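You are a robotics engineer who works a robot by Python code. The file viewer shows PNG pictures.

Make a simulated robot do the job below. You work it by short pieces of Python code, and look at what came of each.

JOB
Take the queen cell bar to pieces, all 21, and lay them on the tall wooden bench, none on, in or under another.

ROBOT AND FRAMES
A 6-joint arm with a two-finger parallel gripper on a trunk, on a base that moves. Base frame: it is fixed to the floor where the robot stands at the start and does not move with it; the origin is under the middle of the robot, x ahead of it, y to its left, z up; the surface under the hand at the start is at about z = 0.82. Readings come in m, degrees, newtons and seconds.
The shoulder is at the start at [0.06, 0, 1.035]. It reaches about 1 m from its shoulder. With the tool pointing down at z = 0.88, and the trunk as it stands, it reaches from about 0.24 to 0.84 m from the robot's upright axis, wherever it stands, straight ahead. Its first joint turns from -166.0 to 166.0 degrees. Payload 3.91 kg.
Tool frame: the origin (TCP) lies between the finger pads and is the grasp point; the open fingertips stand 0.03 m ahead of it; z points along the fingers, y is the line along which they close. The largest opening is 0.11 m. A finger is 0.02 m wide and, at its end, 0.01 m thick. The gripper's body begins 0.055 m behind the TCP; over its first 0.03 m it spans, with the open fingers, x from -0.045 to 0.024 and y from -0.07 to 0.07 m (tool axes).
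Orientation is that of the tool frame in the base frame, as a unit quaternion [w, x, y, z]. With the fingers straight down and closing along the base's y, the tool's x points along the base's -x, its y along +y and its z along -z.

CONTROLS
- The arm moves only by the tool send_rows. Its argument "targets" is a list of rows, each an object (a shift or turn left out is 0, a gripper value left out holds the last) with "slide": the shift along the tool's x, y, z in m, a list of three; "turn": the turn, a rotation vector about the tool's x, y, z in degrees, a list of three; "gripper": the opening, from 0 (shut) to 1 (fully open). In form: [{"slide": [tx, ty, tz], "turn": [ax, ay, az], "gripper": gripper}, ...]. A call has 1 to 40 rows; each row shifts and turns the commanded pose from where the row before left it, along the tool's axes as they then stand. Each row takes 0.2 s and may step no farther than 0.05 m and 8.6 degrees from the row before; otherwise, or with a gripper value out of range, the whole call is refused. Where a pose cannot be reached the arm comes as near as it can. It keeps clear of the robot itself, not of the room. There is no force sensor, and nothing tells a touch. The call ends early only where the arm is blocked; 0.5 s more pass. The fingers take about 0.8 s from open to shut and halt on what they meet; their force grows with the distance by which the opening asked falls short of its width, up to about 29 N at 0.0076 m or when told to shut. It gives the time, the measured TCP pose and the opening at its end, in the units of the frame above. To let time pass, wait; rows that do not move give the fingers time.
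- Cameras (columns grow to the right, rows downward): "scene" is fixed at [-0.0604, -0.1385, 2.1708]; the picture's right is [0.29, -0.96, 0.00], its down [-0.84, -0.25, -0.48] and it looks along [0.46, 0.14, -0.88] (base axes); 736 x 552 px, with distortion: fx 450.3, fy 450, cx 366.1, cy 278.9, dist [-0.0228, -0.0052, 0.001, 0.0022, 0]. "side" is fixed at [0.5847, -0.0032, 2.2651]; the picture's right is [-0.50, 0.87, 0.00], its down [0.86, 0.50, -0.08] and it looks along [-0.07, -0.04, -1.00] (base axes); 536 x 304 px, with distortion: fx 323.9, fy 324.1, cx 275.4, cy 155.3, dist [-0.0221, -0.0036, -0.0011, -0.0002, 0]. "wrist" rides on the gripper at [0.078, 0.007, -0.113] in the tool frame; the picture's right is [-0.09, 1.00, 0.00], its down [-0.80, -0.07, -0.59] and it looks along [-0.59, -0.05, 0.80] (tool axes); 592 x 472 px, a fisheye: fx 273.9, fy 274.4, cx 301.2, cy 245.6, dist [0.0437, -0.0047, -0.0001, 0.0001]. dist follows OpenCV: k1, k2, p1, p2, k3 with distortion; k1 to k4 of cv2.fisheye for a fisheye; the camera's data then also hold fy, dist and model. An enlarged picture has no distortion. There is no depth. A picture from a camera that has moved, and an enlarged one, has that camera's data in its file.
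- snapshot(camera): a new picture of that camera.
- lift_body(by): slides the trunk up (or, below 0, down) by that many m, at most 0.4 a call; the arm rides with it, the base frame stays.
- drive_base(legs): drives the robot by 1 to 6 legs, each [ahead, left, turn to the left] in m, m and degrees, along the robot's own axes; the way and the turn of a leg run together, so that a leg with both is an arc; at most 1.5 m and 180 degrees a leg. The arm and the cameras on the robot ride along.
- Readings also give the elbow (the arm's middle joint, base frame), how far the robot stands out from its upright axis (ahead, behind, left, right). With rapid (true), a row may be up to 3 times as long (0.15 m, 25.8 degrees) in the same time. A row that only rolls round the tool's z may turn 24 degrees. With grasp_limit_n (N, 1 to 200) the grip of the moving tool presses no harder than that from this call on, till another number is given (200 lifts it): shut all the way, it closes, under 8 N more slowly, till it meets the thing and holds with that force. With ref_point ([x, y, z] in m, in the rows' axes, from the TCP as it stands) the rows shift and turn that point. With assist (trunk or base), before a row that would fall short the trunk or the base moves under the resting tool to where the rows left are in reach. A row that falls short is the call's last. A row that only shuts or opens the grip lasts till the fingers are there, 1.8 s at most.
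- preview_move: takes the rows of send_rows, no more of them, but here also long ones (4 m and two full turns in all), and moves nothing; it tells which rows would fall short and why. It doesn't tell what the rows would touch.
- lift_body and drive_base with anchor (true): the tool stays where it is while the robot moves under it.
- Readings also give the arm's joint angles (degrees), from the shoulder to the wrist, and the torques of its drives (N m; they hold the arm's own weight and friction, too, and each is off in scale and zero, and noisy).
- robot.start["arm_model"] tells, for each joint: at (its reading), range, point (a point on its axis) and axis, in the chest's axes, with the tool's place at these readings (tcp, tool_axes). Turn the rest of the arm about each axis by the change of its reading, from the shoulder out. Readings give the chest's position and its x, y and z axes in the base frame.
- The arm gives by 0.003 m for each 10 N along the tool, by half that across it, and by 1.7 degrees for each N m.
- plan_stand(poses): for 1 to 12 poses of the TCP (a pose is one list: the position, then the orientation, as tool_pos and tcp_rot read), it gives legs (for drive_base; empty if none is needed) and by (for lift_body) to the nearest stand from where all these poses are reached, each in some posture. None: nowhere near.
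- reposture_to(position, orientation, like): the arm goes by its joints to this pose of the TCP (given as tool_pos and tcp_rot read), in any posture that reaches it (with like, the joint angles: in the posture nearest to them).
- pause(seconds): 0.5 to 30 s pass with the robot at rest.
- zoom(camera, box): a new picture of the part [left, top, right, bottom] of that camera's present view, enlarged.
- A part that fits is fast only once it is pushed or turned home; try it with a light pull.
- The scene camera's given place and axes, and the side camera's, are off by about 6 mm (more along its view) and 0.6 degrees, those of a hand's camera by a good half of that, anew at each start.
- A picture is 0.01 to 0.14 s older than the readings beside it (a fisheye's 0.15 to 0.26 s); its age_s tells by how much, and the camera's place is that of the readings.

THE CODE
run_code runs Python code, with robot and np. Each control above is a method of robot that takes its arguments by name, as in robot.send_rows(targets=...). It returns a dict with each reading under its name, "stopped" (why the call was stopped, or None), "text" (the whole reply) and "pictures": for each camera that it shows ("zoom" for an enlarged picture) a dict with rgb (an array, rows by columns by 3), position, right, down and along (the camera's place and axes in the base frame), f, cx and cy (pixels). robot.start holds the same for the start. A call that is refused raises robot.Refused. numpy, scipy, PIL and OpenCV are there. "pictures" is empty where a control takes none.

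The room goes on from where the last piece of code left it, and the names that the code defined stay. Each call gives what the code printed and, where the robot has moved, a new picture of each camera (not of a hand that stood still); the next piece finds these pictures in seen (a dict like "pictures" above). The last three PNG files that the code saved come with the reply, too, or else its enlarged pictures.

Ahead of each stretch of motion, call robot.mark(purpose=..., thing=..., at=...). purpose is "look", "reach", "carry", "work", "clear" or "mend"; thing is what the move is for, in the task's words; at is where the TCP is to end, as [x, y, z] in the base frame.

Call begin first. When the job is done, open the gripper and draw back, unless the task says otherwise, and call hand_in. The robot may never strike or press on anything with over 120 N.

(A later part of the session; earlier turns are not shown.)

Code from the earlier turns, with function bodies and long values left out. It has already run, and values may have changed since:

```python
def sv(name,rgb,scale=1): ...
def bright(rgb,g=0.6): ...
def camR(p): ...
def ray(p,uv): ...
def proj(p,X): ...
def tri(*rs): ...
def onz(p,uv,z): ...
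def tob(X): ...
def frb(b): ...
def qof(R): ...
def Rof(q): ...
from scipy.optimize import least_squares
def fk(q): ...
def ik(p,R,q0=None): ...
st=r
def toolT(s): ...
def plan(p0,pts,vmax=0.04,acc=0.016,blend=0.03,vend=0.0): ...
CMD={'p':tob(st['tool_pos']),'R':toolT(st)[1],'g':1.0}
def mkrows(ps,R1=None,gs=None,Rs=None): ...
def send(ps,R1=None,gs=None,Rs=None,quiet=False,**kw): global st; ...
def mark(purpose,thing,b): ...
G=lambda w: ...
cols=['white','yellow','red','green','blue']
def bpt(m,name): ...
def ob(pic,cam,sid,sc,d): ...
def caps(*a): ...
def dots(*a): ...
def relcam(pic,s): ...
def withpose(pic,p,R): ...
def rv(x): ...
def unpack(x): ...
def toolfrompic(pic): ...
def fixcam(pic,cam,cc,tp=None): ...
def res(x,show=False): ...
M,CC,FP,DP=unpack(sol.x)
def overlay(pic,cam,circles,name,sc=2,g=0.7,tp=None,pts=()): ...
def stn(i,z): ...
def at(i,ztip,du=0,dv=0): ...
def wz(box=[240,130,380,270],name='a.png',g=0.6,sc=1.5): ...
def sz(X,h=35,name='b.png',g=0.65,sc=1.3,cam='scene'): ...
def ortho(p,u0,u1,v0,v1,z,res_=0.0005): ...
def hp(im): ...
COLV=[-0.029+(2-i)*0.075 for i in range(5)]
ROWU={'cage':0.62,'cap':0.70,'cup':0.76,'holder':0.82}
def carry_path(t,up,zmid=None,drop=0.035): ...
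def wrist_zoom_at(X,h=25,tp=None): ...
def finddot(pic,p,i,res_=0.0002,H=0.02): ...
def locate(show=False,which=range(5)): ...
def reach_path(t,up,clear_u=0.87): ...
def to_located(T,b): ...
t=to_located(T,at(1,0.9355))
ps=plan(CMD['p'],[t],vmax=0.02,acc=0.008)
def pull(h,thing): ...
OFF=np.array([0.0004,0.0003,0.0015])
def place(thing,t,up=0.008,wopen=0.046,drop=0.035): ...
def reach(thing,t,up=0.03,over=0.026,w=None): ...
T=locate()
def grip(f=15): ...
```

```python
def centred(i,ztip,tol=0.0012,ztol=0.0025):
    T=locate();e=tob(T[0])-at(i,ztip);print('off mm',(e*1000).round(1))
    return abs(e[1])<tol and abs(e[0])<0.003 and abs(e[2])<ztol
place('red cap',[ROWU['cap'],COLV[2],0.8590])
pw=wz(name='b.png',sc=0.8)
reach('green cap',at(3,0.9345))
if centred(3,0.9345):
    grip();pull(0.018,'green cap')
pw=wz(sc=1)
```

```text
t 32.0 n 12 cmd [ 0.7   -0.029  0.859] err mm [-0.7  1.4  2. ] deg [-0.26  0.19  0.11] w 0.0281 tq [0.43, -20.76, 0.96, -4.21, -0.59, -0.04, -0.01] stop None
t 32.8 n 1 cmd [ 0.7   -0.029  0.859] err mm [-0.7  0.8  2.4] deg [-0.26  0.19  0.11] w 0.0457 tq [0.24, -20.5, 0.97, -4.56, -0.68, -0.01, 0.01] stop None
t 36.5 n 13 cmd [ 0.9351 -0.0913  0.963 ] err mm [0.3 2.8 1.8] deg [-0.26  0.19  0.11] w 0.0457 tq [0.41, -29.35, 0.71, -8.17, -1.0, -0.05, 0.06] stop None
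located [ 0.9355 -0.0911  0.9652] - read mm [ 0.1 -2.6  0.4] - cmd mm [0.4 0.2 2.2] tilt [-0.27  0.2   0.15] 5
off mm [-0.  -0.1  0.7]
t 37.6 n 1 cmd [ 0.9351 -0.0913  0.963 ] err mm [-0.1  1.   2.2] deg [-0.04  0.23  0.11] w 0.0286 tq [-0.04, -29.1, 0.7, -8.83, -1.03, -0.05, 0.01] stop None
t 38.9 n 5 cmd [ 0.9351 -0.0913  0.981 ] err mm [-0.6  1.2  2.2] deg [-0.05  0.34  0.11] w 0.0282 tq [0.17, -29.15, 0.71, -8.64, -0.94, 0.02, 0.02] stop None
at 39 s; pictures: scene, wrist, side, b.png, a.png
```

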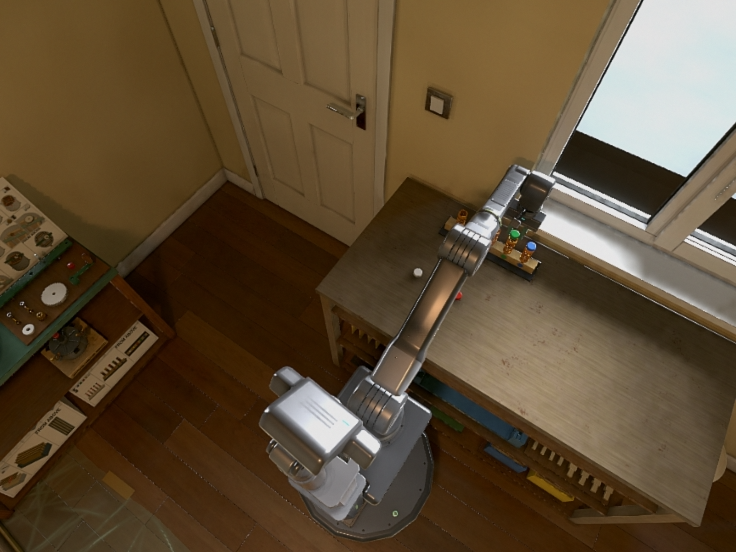

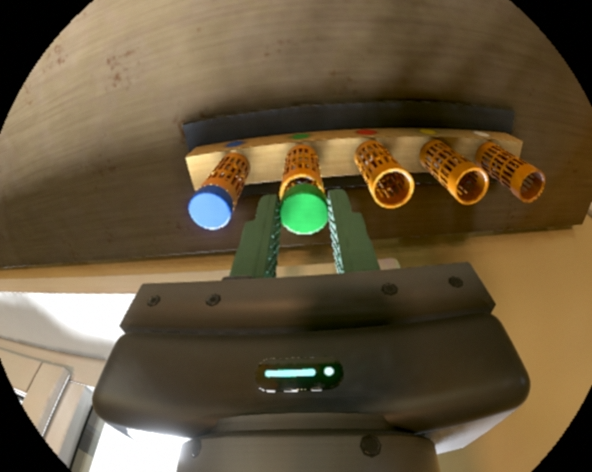

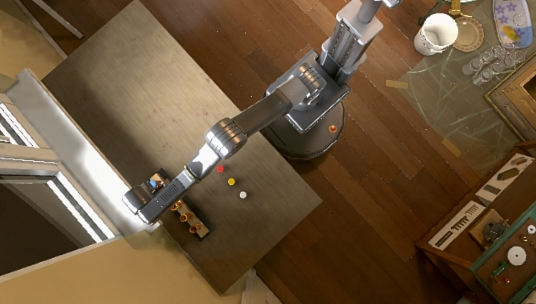

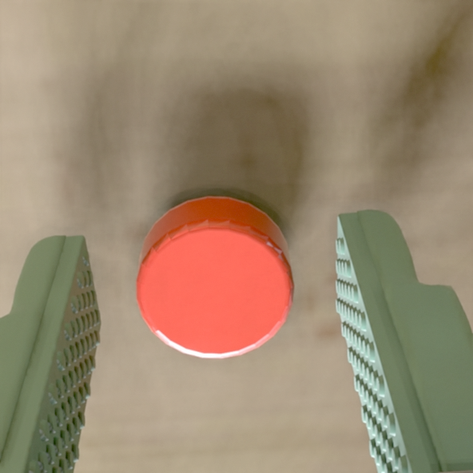

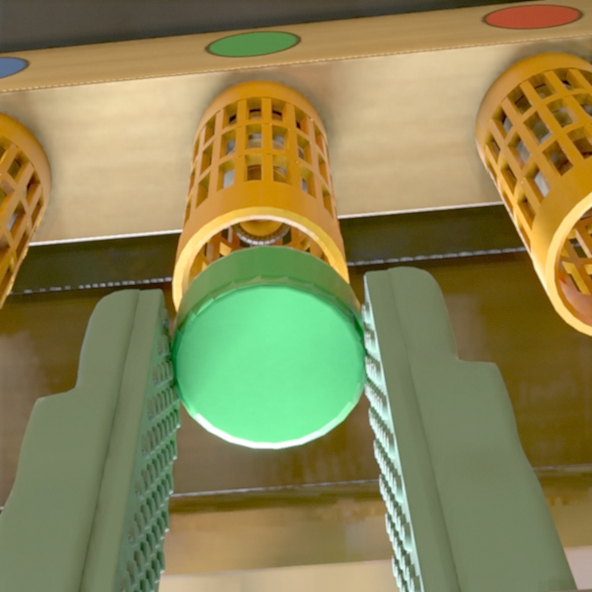

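```python
place('green cap',[ROWU['cap'],COLV[3],0.8590])
pw=wz(name='b.png',sc=0.8)
reach('blue cap',at(4,0.9345))
if centred(4,0.9345):
    grip();pull(0.018,'blue cap')
pw=wz(sc=1)
```

```text
t 41.8 n 12 cmd [ 0.7   -0.104  0.859] err mm [-0.1  0.8  1.6] deg [-0.04  0.23  0.11] w 0.0282 tq [-0.05, -20.2, 0.81, -4.44, -0.55, 0.13, 0.02] stop None
t 42.6 n 1 cmd [ 0.7   -0.104  0.859] err mm [-0.7  0.9  1.6] deg [-0.05  0.34  0.11] w 0.0455 tq [0.48, -21.28, 1.12, -4.31, -0.68, -0.06, 0.02] stop None
t 45.7 n 13 cmd [ 0.9354 -0.1532  0.963 ] err mm [-1.1  1.2  1.8] deg [-0.05  0.34  0.11] w 0.0455 tq [0.63, -30.14, 0.61, -8.08, -0.99, -0.14, -0.07] stop None
located [ 0.9351 -0.1529  0.9651] - read mm [ 0.8 -0.8  0.3] - cmd mm [-0.3  0.3  2.1] tilt [-0.03  0.33  0.18] 5
off mm [-0.7  0.   0.6]
t 47.5 n 1 cmd [ 0.9354 -0.1532  0.963 ] err mm [-1.3  1.4  2.1] deg [-0.17  0.32  0.11] w 0.0287 tq [-0.03, -29.66, 0.93, -8.4, -1.11, -0.05, 0.04] stop None
t 48.9 n 5 cmd [ 0.9354 -0.1532  0.981 ] err mm [-0.1  0.2  1.2] deg [-0.28  0.3   0.11] w 0.0287 tq [0.35, -30.1, 0.87, -7.95, -0.99, -0.03, 0.04] stop None
at 49 s; pictures: scene, wrist, side, b.png, a.png
```

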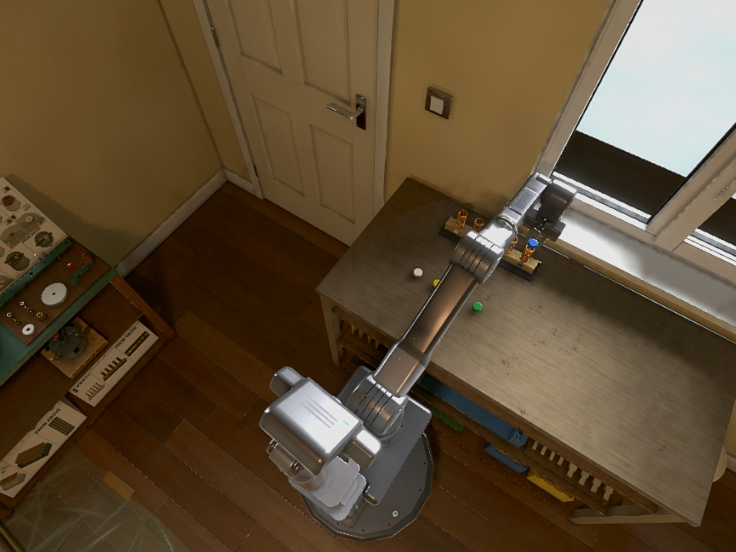

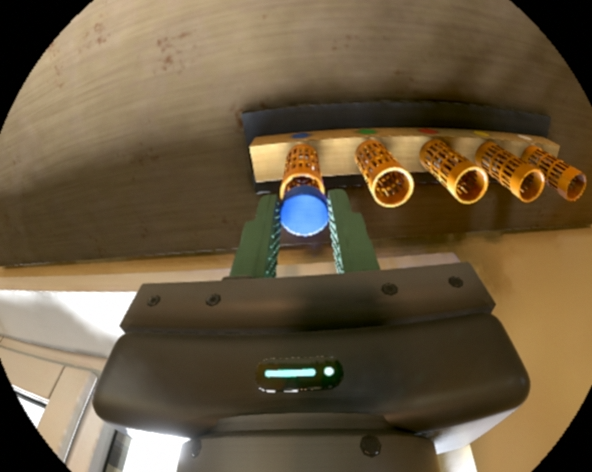

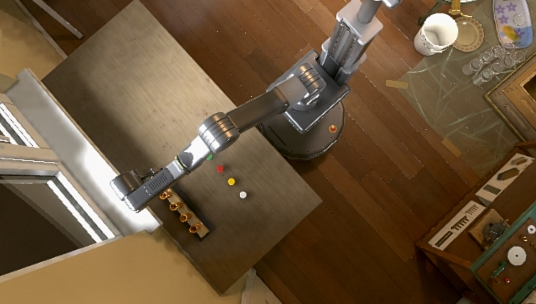

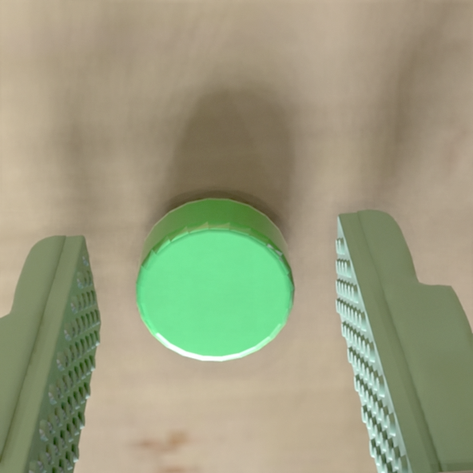

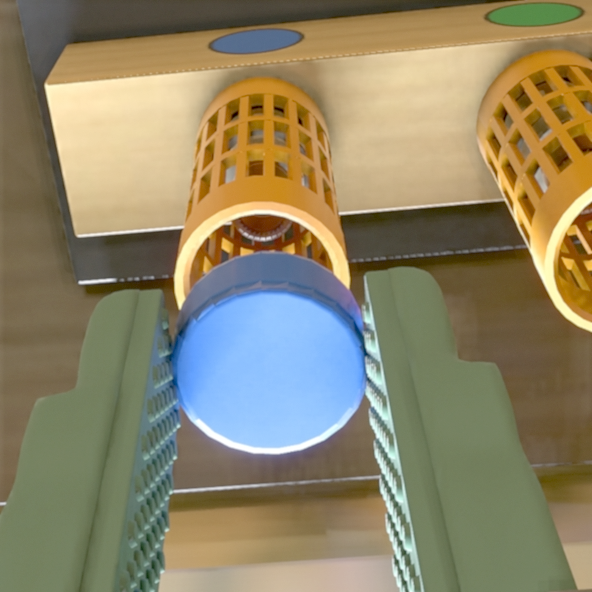

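```python
place('blue cap',[ROWU['cap'],COLV[4],0.8590])
p1=sz(stn(1,0.9),22,name='a.png',sc=1.5)
p2=sz(stn(2,0.9),18,name='b.png',cam='side',sc=2)
pw=wz(name='c.png',sc=0.8)
```

```text
t 51.6 n 12 cmd [ 0.7   -0.179  0.859] err mm [-1.9  0.   1.3] deg [-0.28  0.3   0.11] w 0.0287 tq [0.21, -21.62, 0.61, -4.87, -0.68, 0.07, 0.0] stop None
t 52.4 n 1 cmd [ 0.7   -0.179  0.859] err mm [-1.7  0.4  1.6] deg [-0.02  0.11  0.11] w 0.0456 tq [0.27, -20.99, 0.61, -5.05, -0.67, -0.01, 0.01] stop None
at 52 s; pictures: scene, wrist, side, a.png, b.png, c.png
```

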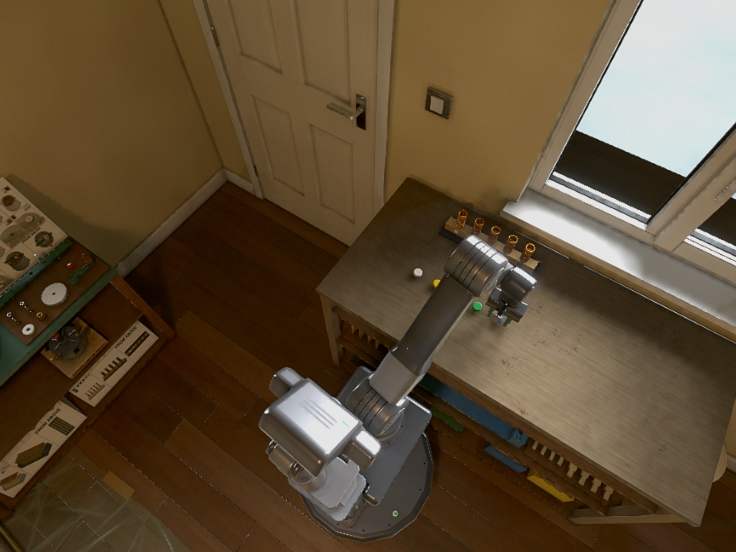

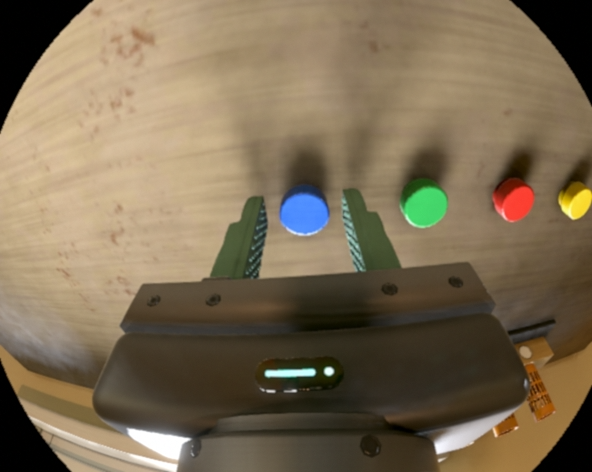

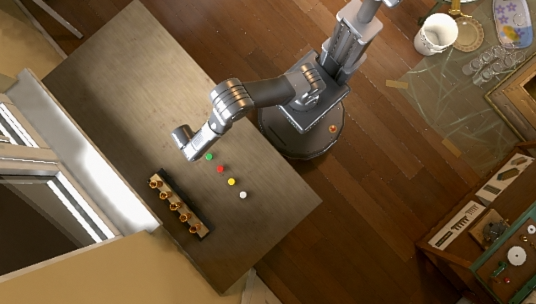

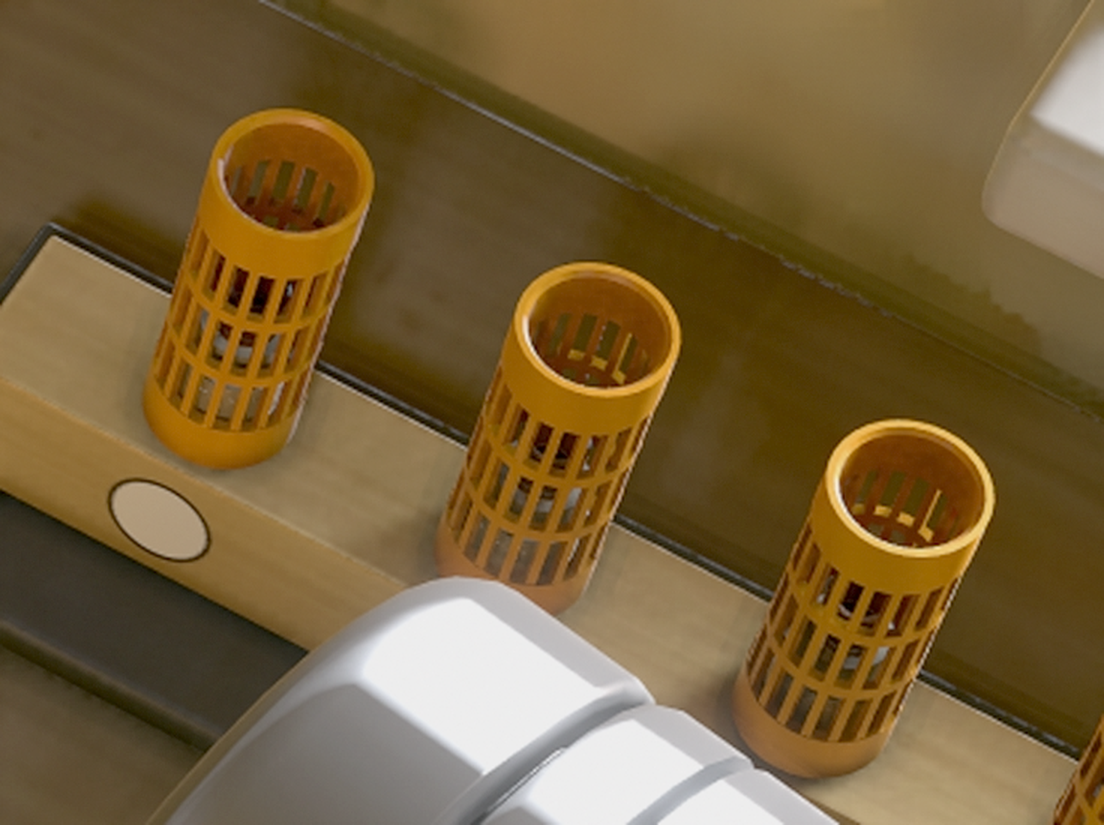

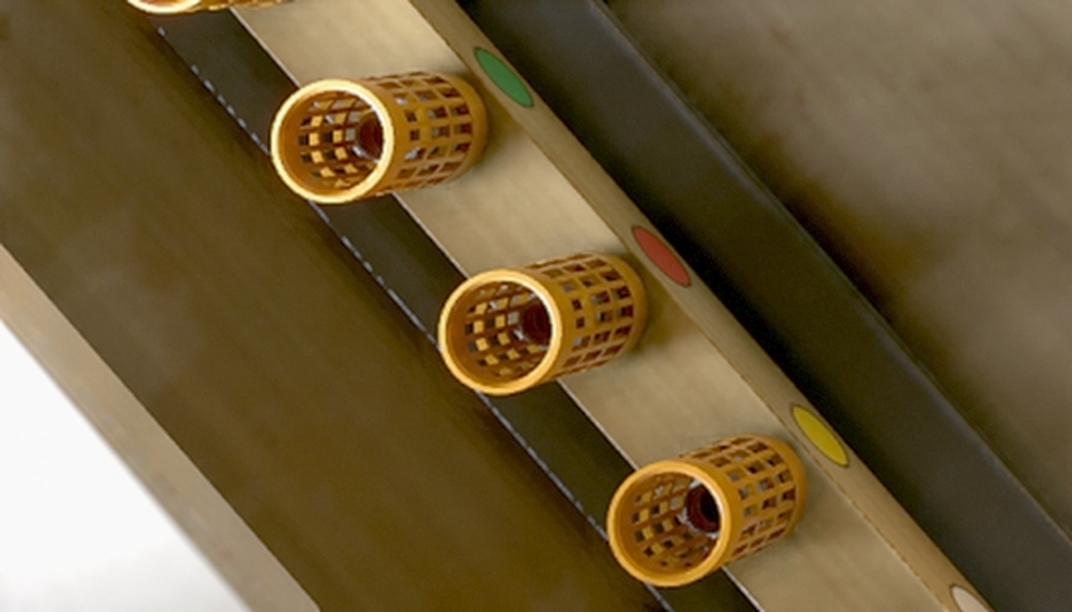

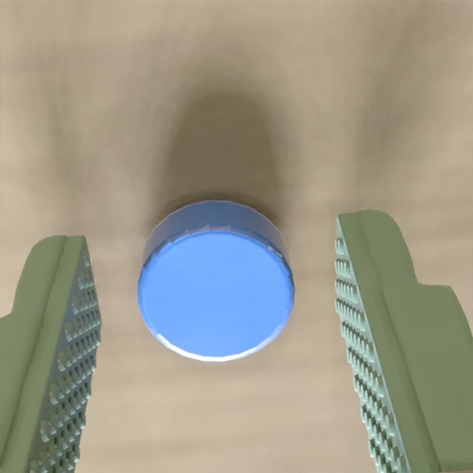

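```python
reach('cage (blue station)',at(4,0.912),over=0.036)
if centred(4,0.912):
    grip();pull(0.016,'cage (blue station)')
pw=wz([240,120,380,260]);psn=sz(stn(4,0.9),20)
```

```text
t 55.4 n 13 cmd [ 0.9354 -0.1532  0.9405] err mm [ 0.2 -0.2  1.8] deg [-0.02  0.11  0.11] w 0.0456 tq [-0.03, -29.43, 0.94, -8.05, -0.98, -0.01, 0.09] stop None
located [ 0.9349 -0.1533  0.9441] - read mm [-0.7  0.1  1.8] - cmd mm [-0.5 -0.1  3.6] tilt [0.02 0.13 0.17] 5
off mm [-0.9 -0.4  2.1]
t 57.0 n 1 cmd [ 0.9354 -0.1532  0.9405] err mm [ 0.3 -0.5  2.1] deg [ 0.08  0.24 -0.01] w 0.0293 tq [0.63, -28.65, 1.0, -7.05, -0.85, 0.1, -0.01] stop None
t 58.3 n 5 cmd [ 0.9354 -0.1532  0.9565] err mm [ 1.  -0.9  1. ] deg [ 0.08  0.24 -0.01] w 0.0292 tq [-0.38, -30.5, 0.9, -8.49, -1.02, -0.03, 0.08] stop None
at 58 s; pictures: scene, wrist, side, a.png, b.png
```

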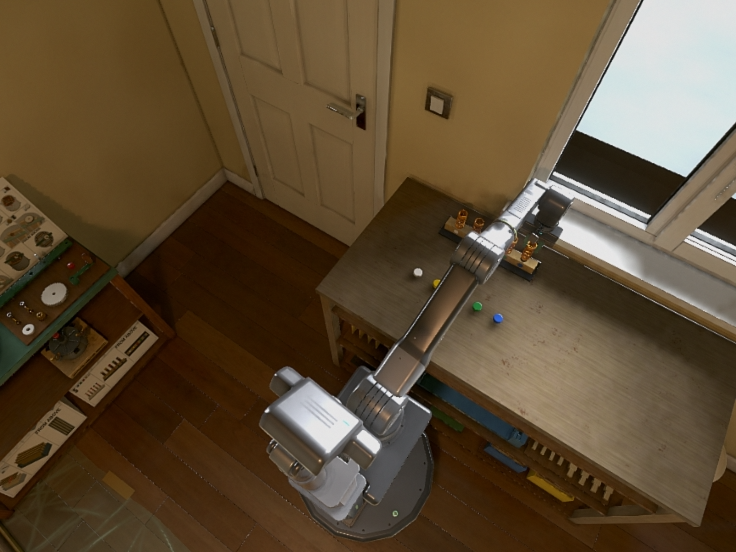

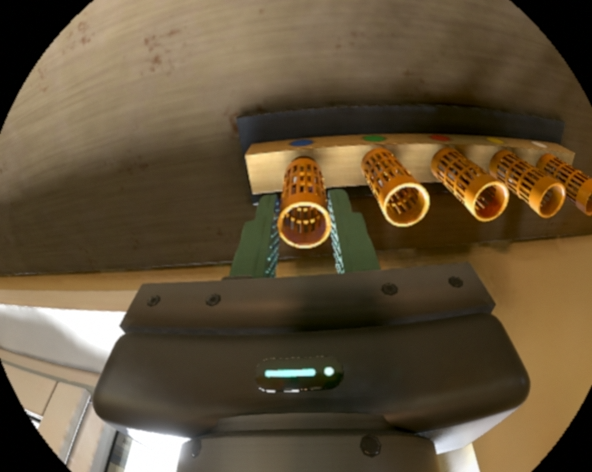

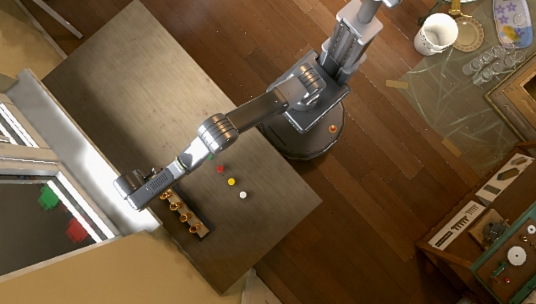

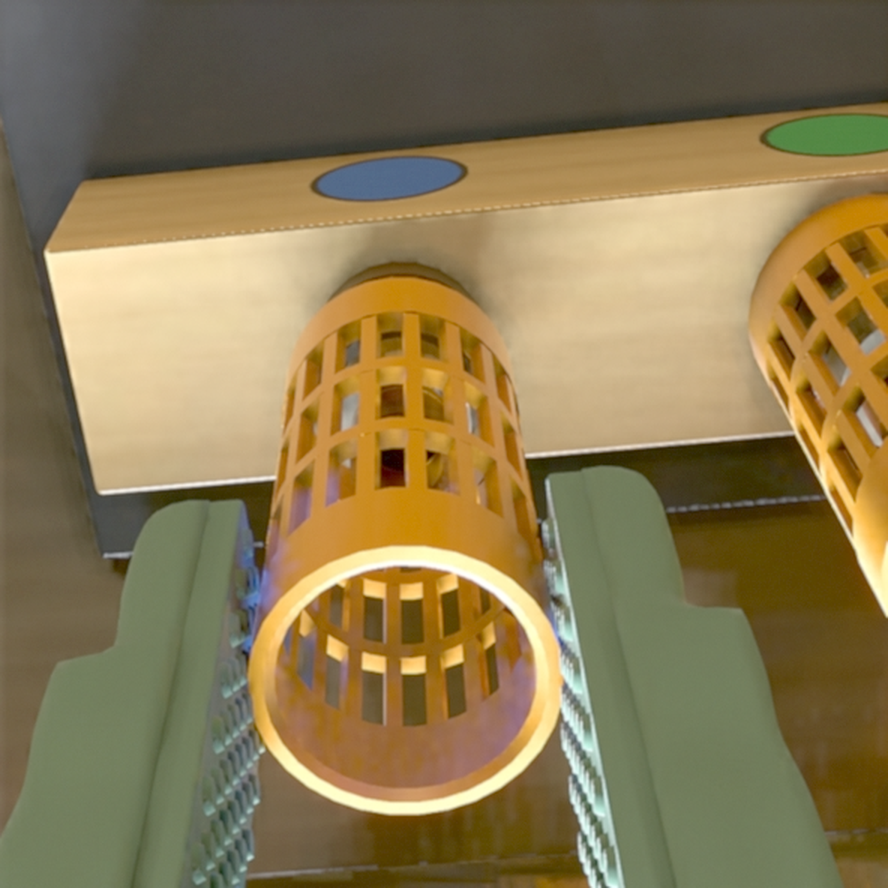

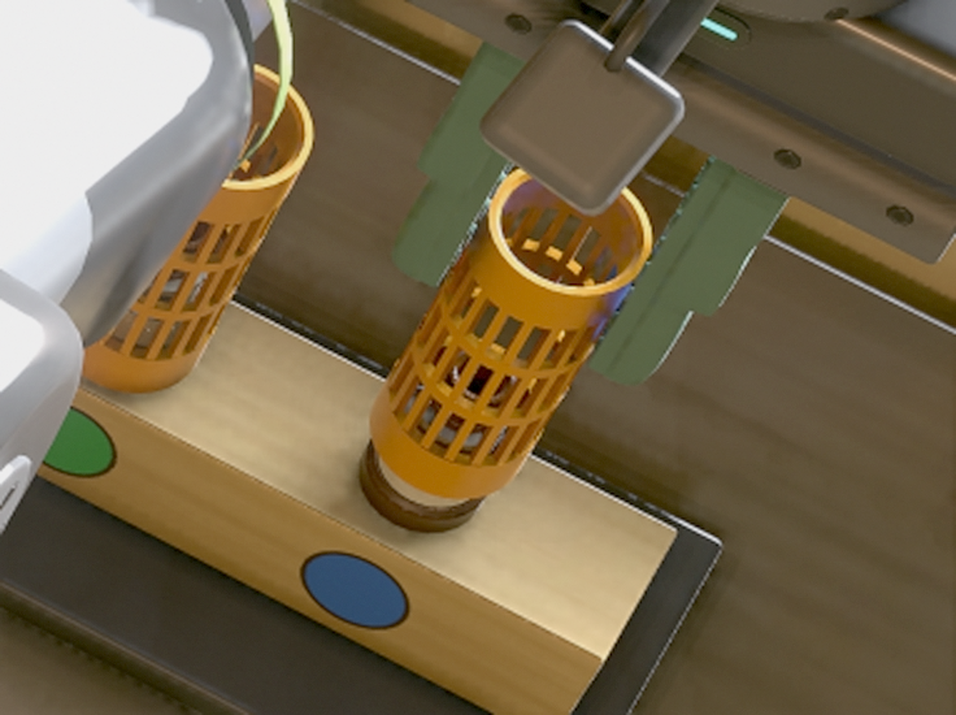

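```python
p=fixcam(psn,'scene',CC)
def fitcirc(p,uvs,sc,c0,r0,free=(2,),rfree=False):
    uvs=(np.array(uvs,float)+0.5)/sc-0.5;c0=tob(c0)
    def un(x):
        c=c0.copy();c[list(free)]=x[:len(free)];return c,(x[-1] if rfree else r0)
    def f(x):
        c,r_=un(x);return [np.linalg.norm(tob(onz(p,uv,c[2]))[:2]-c[:2])-r_ for uv in uvs]
    s=least_squares(f,np.r_[c0[list(free)],[r0] if rfree else []],x_scale=0.001);return un(s.x),(s.fun*1000).round(2)
print('top',fitcirc(p,[(489,215),(510,265),(590,295),(640,277),(652,240),(515,172)],1.3,stn(4,0.948),0.0149,free=(1,2)))
print('bot',fitcirc(p,[(371,425),(385,462),(420,490),(455,499),(500,490),(525,465)],1.3,stn(4,0.878),0.0149,free=(1,2)))
print('socket bot',fitcirc(p,[(361,478),(380,512),(430,531),(470,522)],1.3,stn(4,0.86),0.0125,free=(2,),rfree=True))
p=fixcam(p1,'scene',CC)
print('top0',fitcirc(p,[(210,165),(290,109),(374,175),(295,235),(235,215),(350,220)],1.5,stn(0,0.932),0.0149,free=(1,2)))
print('bot0',fitcirc(p,[(143,405),(165,448),(220,469),(270,457),(295,425)],1.5,stn(0,0.862),0.0149,free=(1,2)))
```

```text
top ((array([ 0.9358, -0.153 ,  0.9485]), 0.0149), array([-0.11,  0.05, -0.33,  0.18, -0.32, -0.25]))
bot ((array([ 0.9358, -0.1531,  0.8773]), 0.0149), array([-0.08,  0.05,  0.09, -0.04, -0.13,  0.08]))
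socket bot ((array([ 0.9358, -0.1529,  0.8614]), np.float64(0.012467211128332961)), array([-0.46,  0.18,  0.01,  0.27]))
top0 ((array([0.9347, 0.0947, 0.9322]), 0.0149), array([-0.23, -0.78,  0.09, -0.55,  0.02, -0.39]))
bot0 ((array([0.9347, 0.0945, 0.8601]), 0.0149), array([-0.47,  0.2 ,  0.06, -0.15, -0.24]))
at 58 s; pictures: none, as the robot has not moved
```

```python
def place2(thing,t,zclear,zstraight,wopen=0.046,drop=0.035,release=True):
    t=np.array(t,float);mark('carry',thing,t+OFF);p=CMD['p']
    a=np.array([p[0],p[1],zclear]);f=min(0.5,0.06/(p[0]-t[0]))
    mid=np.array([p[0]+(t[0]-p[0])*f,p[1]+(t[1]-p[1])*f,zclear])
    ps=plan(p,[a,mid,t+[0,0,drop],t+[0,0,0.002]],blend=[zclear-zstraight,0.05,0.03],vend=0.004)+[t]
    send(ps)
    if release:
        mark('clear',thing,t+OFF);send([t],gs=[G(wopen)])
    return ps
ps=place2('cage (blue station)',[ROWU['cage'],COLV[4],0.9010],0.998,0.984,release=False);print(np.array(ps))
pw=wz([240,120,380,260]);psn=sz(frb([0.62,COLV[4],0.85]),20);p1=sz(stn(4,0.88),10,name='c.png',sc=1.5)
```

```text
t 61.9 n 16 cmd [ 0.62  -0.179  0.901] err mm [-1.8  1.6  2.1] deg [ 0.06  0.36 -0.01] w 0.0292 tq [-0.14, -17.7, 0.57, -4.71, -0.72, 0.01, 0.07] stop None
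[[ 0.9354 -0.1532  0.9636]
 [ 0.9354 -0.1532  0.9824]
 [ 0.9308 -0.1535  0.9954]
 [ 0.9143 -0.1549  0.998 ]
 [ 0.8839 -0.1574  0.9967]
 [ 0.8471 -0.1604  0.9908]
 [ 0.8107 -0.1634  0.9823]
 [ 0.7745 -0.1663  0.9735]
 [ 0.7383 -0.1693  0.9647]
 [ 0.702  -0.1723  0.9559]
 [ 0.6674 -0.1751  0.9475]
 [ 0.6406 -0.1773  0.9402]
 [ 0.6248 -0.1786  0.9265]
 [ 0.6202 -0.179   0.9109]
 [ 0.62   -0.179   0.903 ]
 [ 0.62   -0.179   0.901 ]]
at 62 s; pictures: scene, wrist, side, a.png, b.png, c.png
```

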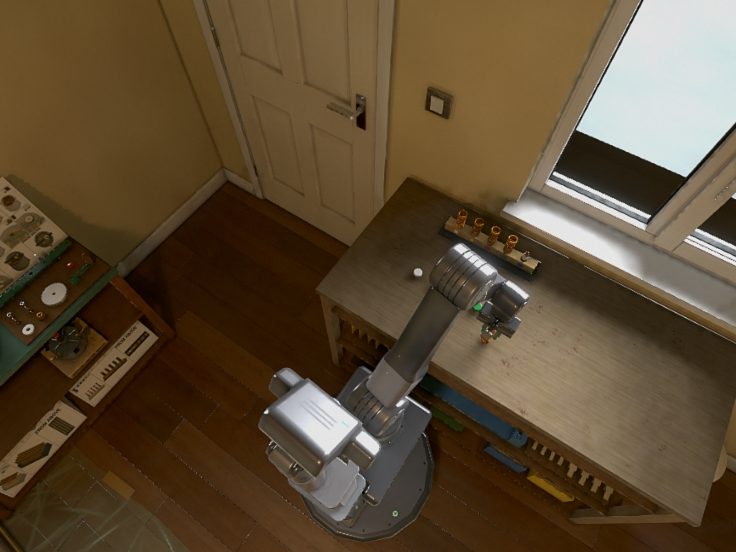

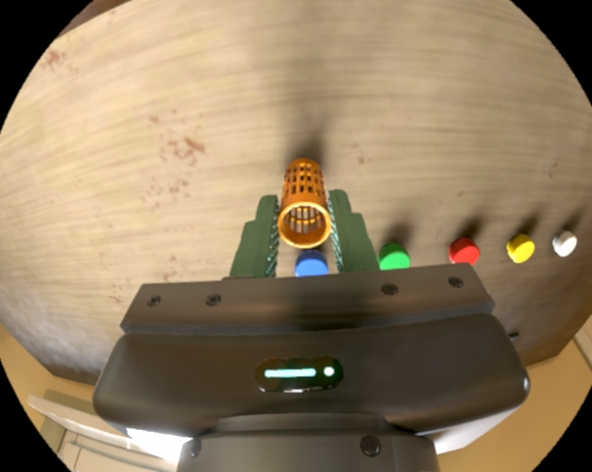

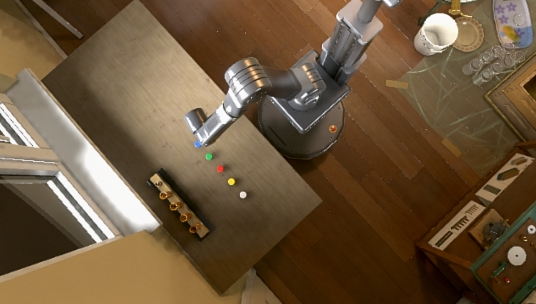

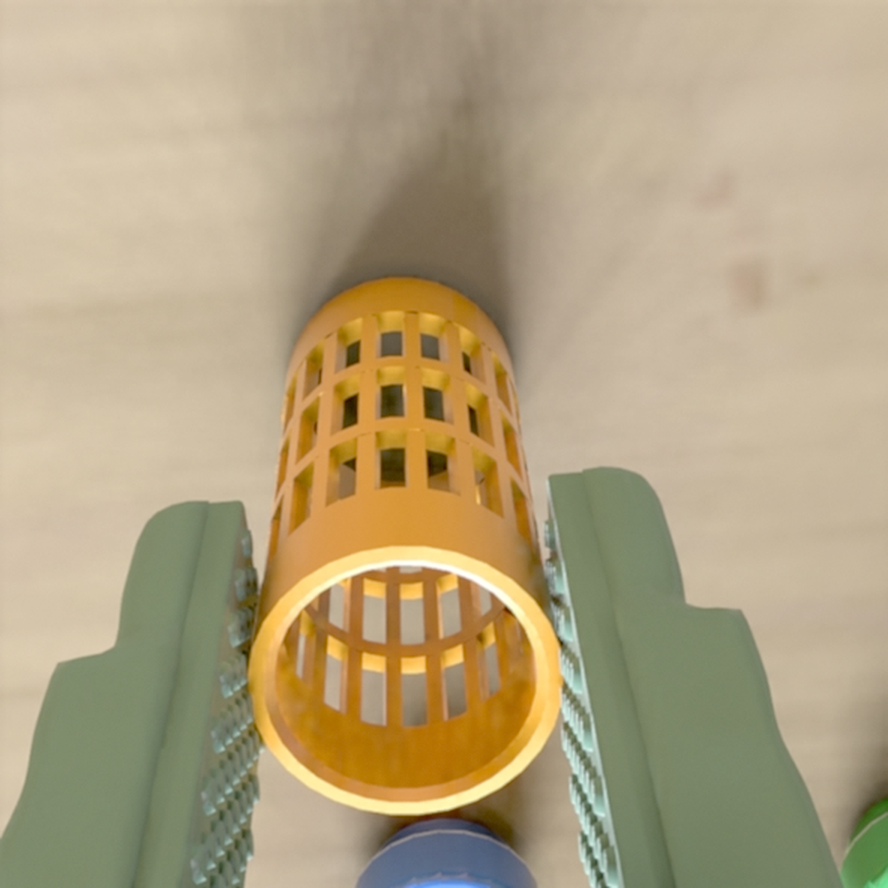

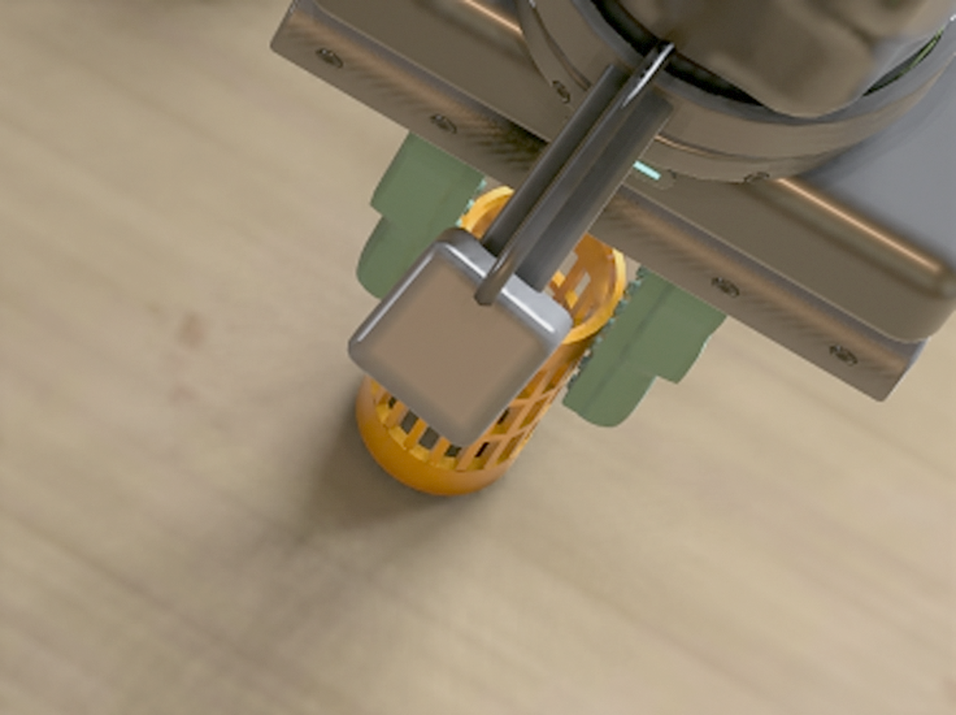

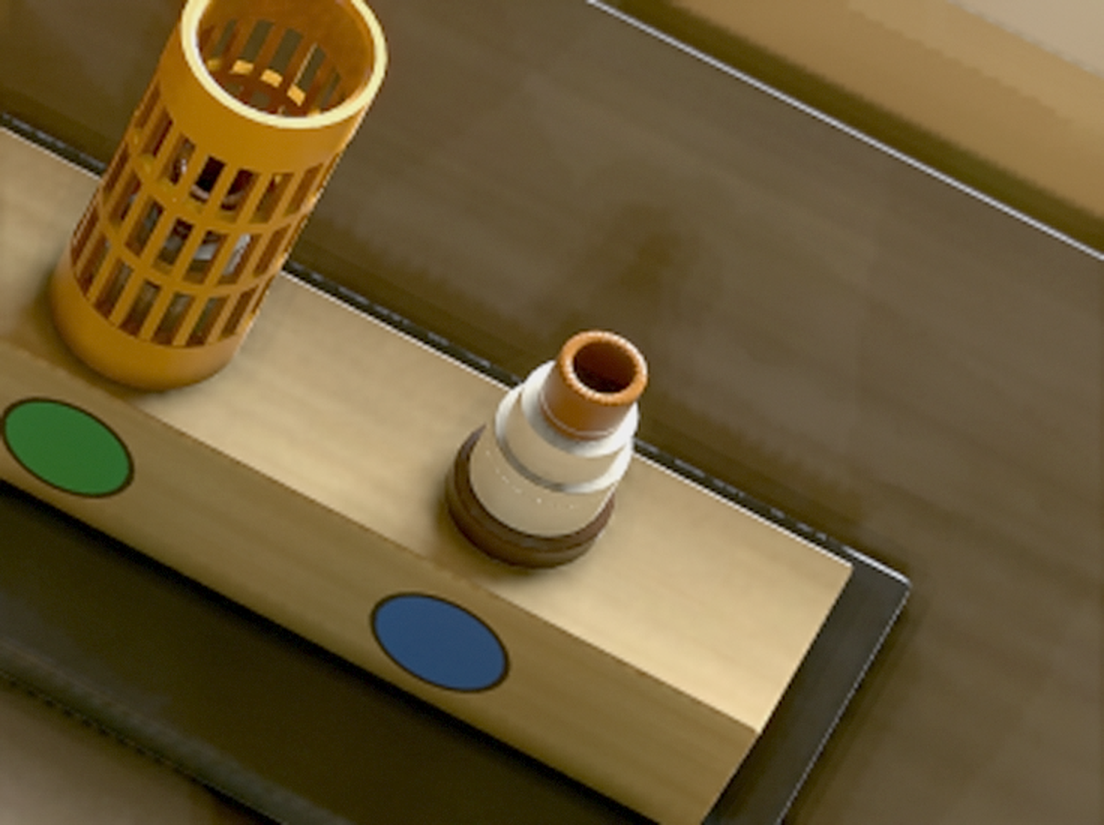

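```python
mark('clear','cage (blue station)',CMD['p']+OFF);send([CMD['p']],gs=[G(0.046)])
pw=wz([240,120,380,260],name='b.png')
OFF=np.array([0.0,0.0003,0.0018])
def cage_pick(i):
    nm=f'cage ({cols[i]} station)'
    reach(nm,at(i,0.9123),up=0.045,over=0.036)
    if centred(i,0.9123,ztol=0.003):
        grip();pull(0.016,nm)
    wz([240,120,380,260],sc=1);sz(stn(i,0.9),14,name='c.png',sc=0.9)
cage_pick(3)
```

```text
t 62.7 n 1 cmd [ 0.62  -0.179  0.901] err mm [-0.8  1.4  2.1] deg [-0.34 -0.05  0.11] w 0.0455 tq [0.23, -17.99, 0.48, -4.48, -0.67, -0.1, 0.03] stop None
t 66.2 n 16 cmd [ 0.9355 -0.0913  0.9405] err mm [0.3 2.  0.1] deg [-0.36  0.06  0.11] w 0.0455 tq [0.32, -30.0, 1.07, -7.73, -0.96, -0.12, -0.06] stop None
located [ 0.936  -0.0895  0.9439] - read mm [ 0.1 -0.2  3.3] - cmd mm [0.4 1.8 3.4] tilt [-0.33  0.06  0.17] 5
off mm [0.4 1.5 1.6]
at 66 s; pictures: scene, wrist, side, b.png, a.png, c.png
```

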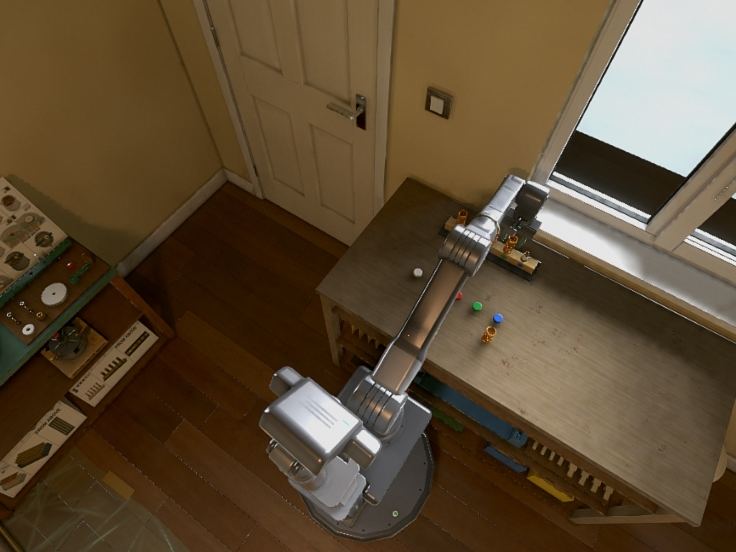

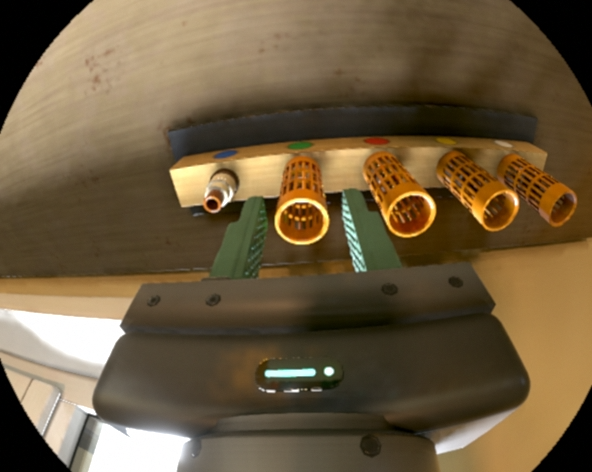

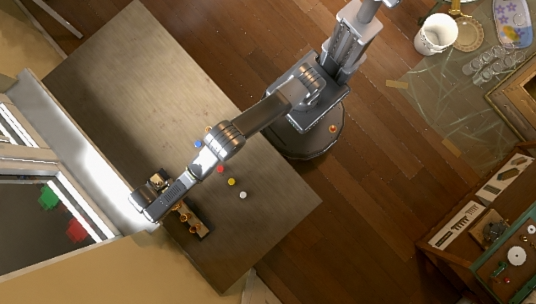

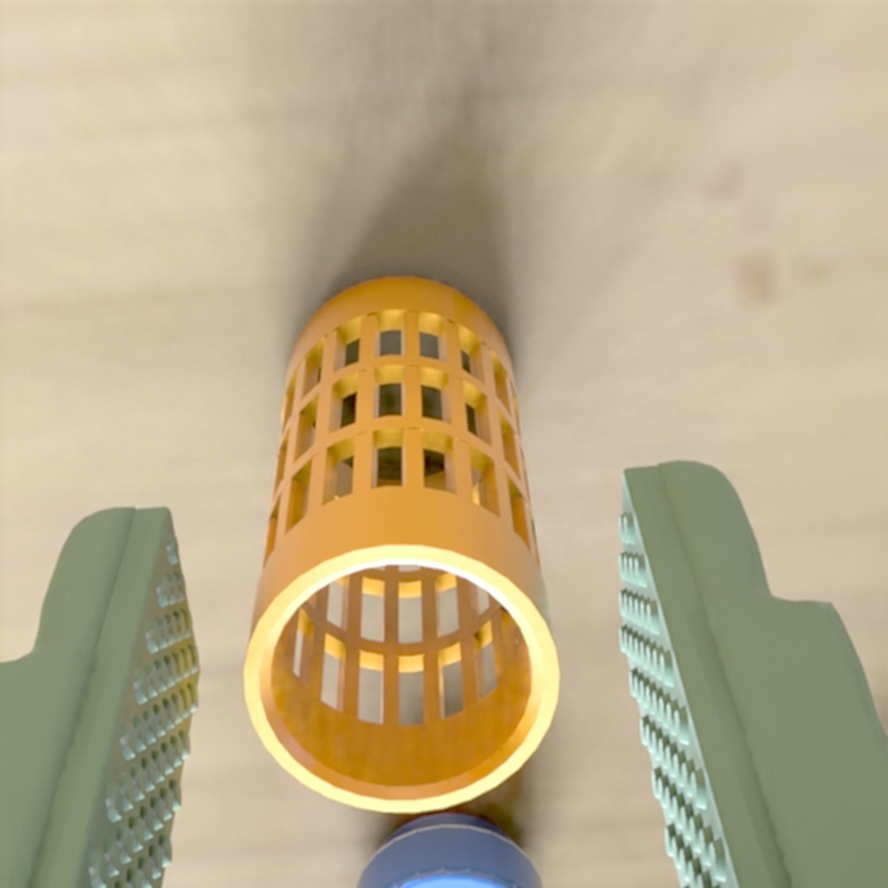

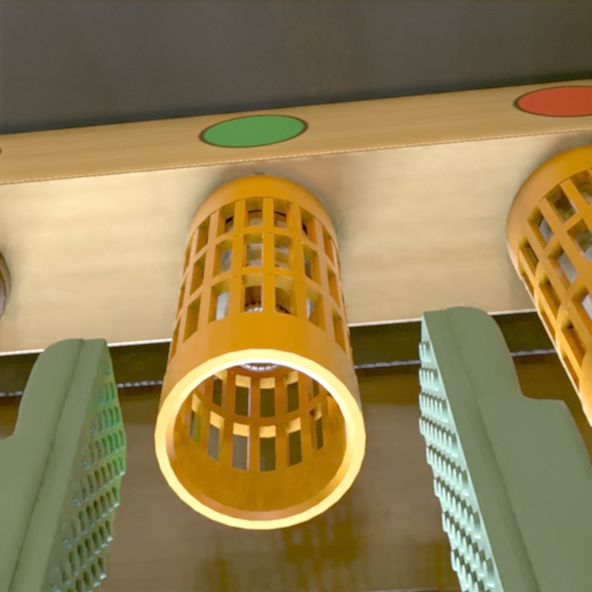

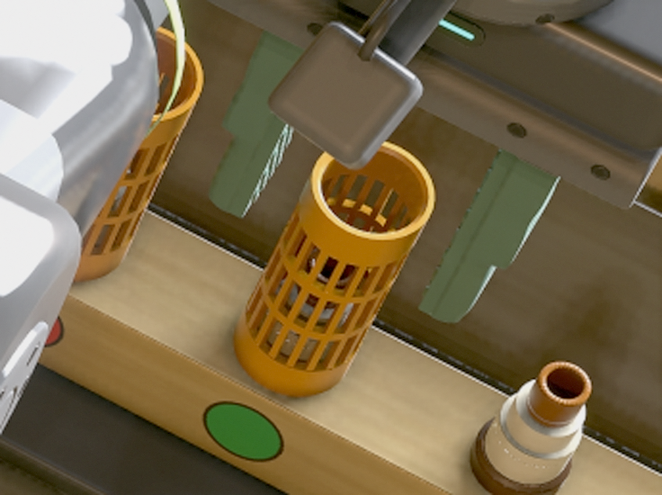

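```python
def grip_at(i,ztip,f=15,usez=False):
    T=locate();e=tob(T[0])-at(i,ztip);print('off mm',(e*1000).round(1))
    if abs(e[1])>0.004 or abs(e[0])>0.004 or abs(e[2])>0.004: print('not gripping');return False
    c=np.array([e[0] if abs(e[0])>0.0015 else 0,e[1] if abs(e[1])>0.0006 else 0,e[2] if usez and abs(e[2])>0.001 else 0])
    t=CMD['p']-c
    if np.any(c): send([t,t],gs=[None,0],grasp_limit_n=f)
    else: grip(f)
    return True
if grip_at(3,0.9123): pull(0.016,'cage (green station)')
wz([240,120,380,260],sc=1);sz(stn(3,0.9),14,name='c.png',sc=0.9)
p=fixcam(p1,'scene',CC)
print('cup top',fitcirc(p,[(558,362),(602,331),(647,372),(605,404),(575,394),(635,343)],1.5,stn(4,0.896),0.0065,free=(1,2),rfree=True))
print('cup base',fitcirc(p,[(541,395),(553,425),(585,440),(615,432)],1.5,stn(4,0.885),0.0065,free=(2,)))
print('holder top',fitcirc(p,[(522,390),(535,433),(580,456),(620,448),(638,415)],1.5,stn(4,0.885),0.009,free=(2,),rfree=True))
print('holder step',fitcirc(p,[(496,420),(512,466),(570,492),(615,482),(633,450)],1.5,stn(4,0.878),0.0105,free=(2,),rfree=True))
print('holder bottom',fitcirc(p,[(470,470),(490,512),(545,537),(590,523)],1.5,stn(4,0.865),0.0105,free=(2,),rfree=True))
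```

```text
located [ 0.936  -0.0895  0.9439] - read mm [ 0.1 -0.2  3.3] - cmd mm [0.4 1.8 3.4] tilt [-0.33  0.06  0.17] 5
off mm [0.4 1.5 1.6]
t 67.9 n 2 cmd [ 0.9355 -0.0929  0.9405] err mm [0.  2.8 0.9] deg [-0.04  0.23 -0.01] w 0.0289 tq [1.61, -29.49, 0.71, -7.95, -1.3, -0.05, -0.01] stop None
t 69.2 n 5 cmd [ 0.9355 -0.0929  0.9565] err mm [-0.  -0.3  1. ] deg [-0.15  0.21 -0.01] w 0.0288 tq [0.57, -29.19, 0.64, -8.65, -1.02, 0.06, -0.01] stop None
cup top ((array([ 0.9358, -0.1529,  0.8975]), np.float64(0.006552954426347164)), array([-0.04, -0.21, -0.15, -0.13,  0.2 ,  0.33]))
cup base ((array([ 0.9358, -0.1529,  0.8879]), 0.0065), array([-0.46, -0.02,  0.2 ,  0.06]))
holder top ((array([ 0.9358, -0.1529,  0.8864]), np.float64(0.008561716420028176)), array([-0.07,  0.01,  0.02,  0.01,  0.03]))
holder step ((array([ 0.9358, -0.1529,  0.8789]), np.float64(0.010228621719933075)), array([-0.32,  0.07, -0.03,  0.24,  0.03]))
holder bottom ((array([ 0.9358, -0.1529,  0.8663]), np.float64(0.010121962092195689)), array([-0.23, -0.12,  0.21,  0.15]))
at 69 s; pictures: scene, wrist, side, a.png, c.png
```

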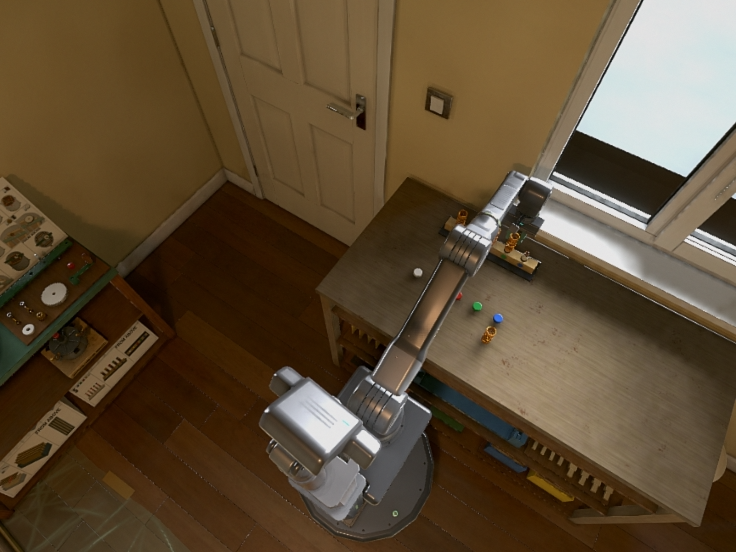

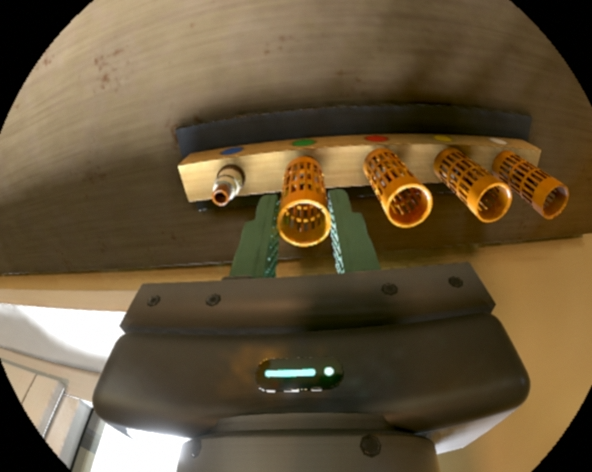

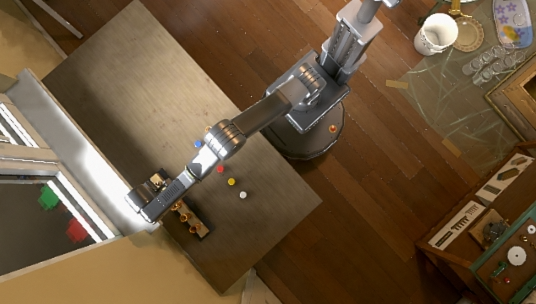

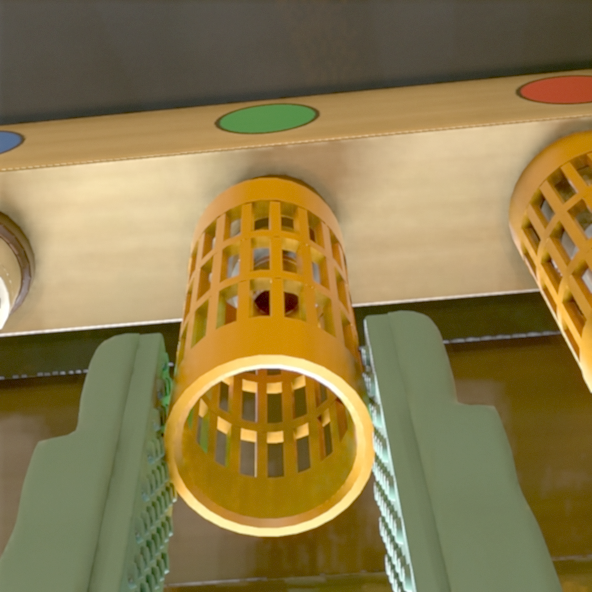

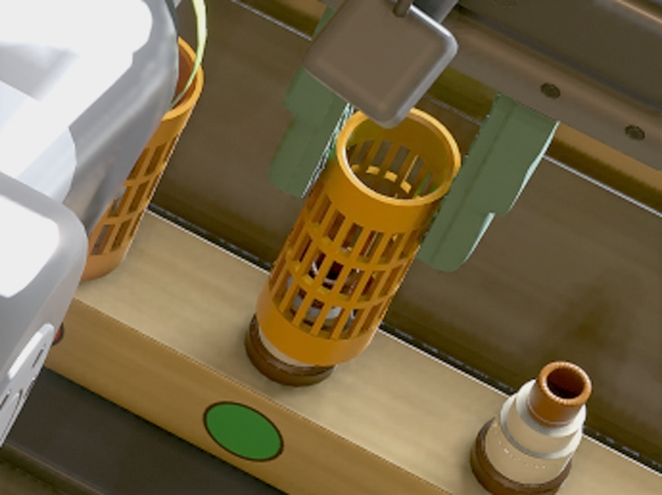

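```python
def grip_at(i,ztip,f=15):
    T=locate();e=tob(T[0])-at(i,ztip);print('off mm',(e*1000).round(1))
    if abs(e[1])>0.004 or abs(e[0])>0.004 or abs(e[2])>0.004: print('not gripping');return False
    c=np.array([e[0]*0.7 if abs(e[0])>0.002 else 0,e[1]*0.5 if abs(e[1])>0.0016 else 0,0])
    t=CMD['p']-c
    if np.any(c): send([t,t],gs=[None,0],grasp_limit_n=f)
    else: grip(f)
    return True
def cage_pick(i):
    nm=f'cage ({cols[i]} station)'
    reach(nm,at(i,0.9123),up=0.045,over=0.036)
    if grip_at(i,0.9123): pull(0.016,nm)
    wz([240,120,380,260],sc=1);sz(stn(i,0.9),14,name='c.png',sc=0.9)
def cage_place(i):
    place2(f'cage ({cols[i]} station)',[ROWU['cage'],COLV[i],0.9010],0.998,0.984)
    wz([240,120,380,260],name='b.png',sc=0.8)
cage_place(3);cage_pick(2)
```

```text
t 72.7 n 16 cmd [ 0.62  -0.104  0.901] err mm [0.7 1.5 0.7] deg [-0.15  0.21 -0.01] w 0.0288 tq [0.06, -17.17, 1.15, -4.36, -0.71, -0.06, 0.01] stop None
t 73.5 n 1 cmd [ 0.62  -0.104  0.901] err mm [0.5 1.  3.2] deg [-0.17  0.32 -0.01] w 0.0459 tq [0.22, -16.77, 0.64, -4.32, -0.68, -0.01, 0.04] stop None
t 77.2 n 16 cmd [ 0.9352 -0.0295  0.9405] err mm [0.6 1.1 1.2] deg [-0.17  0.32 -0.01] w 0.0459 tq [-0.26, -29.73, 1.22, -8.06, -0.98, -0.14, 0.08] stop None
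located [ 0.9363 -0.0291  0.9422] - read mm [ 0.4 -0.8  0.5] - cmd mm [1.1 0.3 1.7] tilt [-0.19  0.32  0.19] 5
off mm [ 1.1  0.  -0.1]
t 78.7 n 1 cmd [ 0.9352 -0.0295  0.9405] err mm [ 0.4 -0.7  1.7] deg [-0.04  0.23 -0.01] w 0.0286 tq [0.77, -28.94, 0.76, -8.34, -1.05, 0.03, -0.04] stop None
t 80.1 n 5 cmd [ 0.9352 -0.0295  0.9565] err mm [-0.3  1.1  0.6] deg [-0.04  0.23 -0.01] w 0.0286 tq [-0.42, -29.7, 0.81, -7.81, -1.0, -0.12, 0.11] stop None
at 80 s; pictures: scene, wrist, side, b.png, a.png, c.png
```

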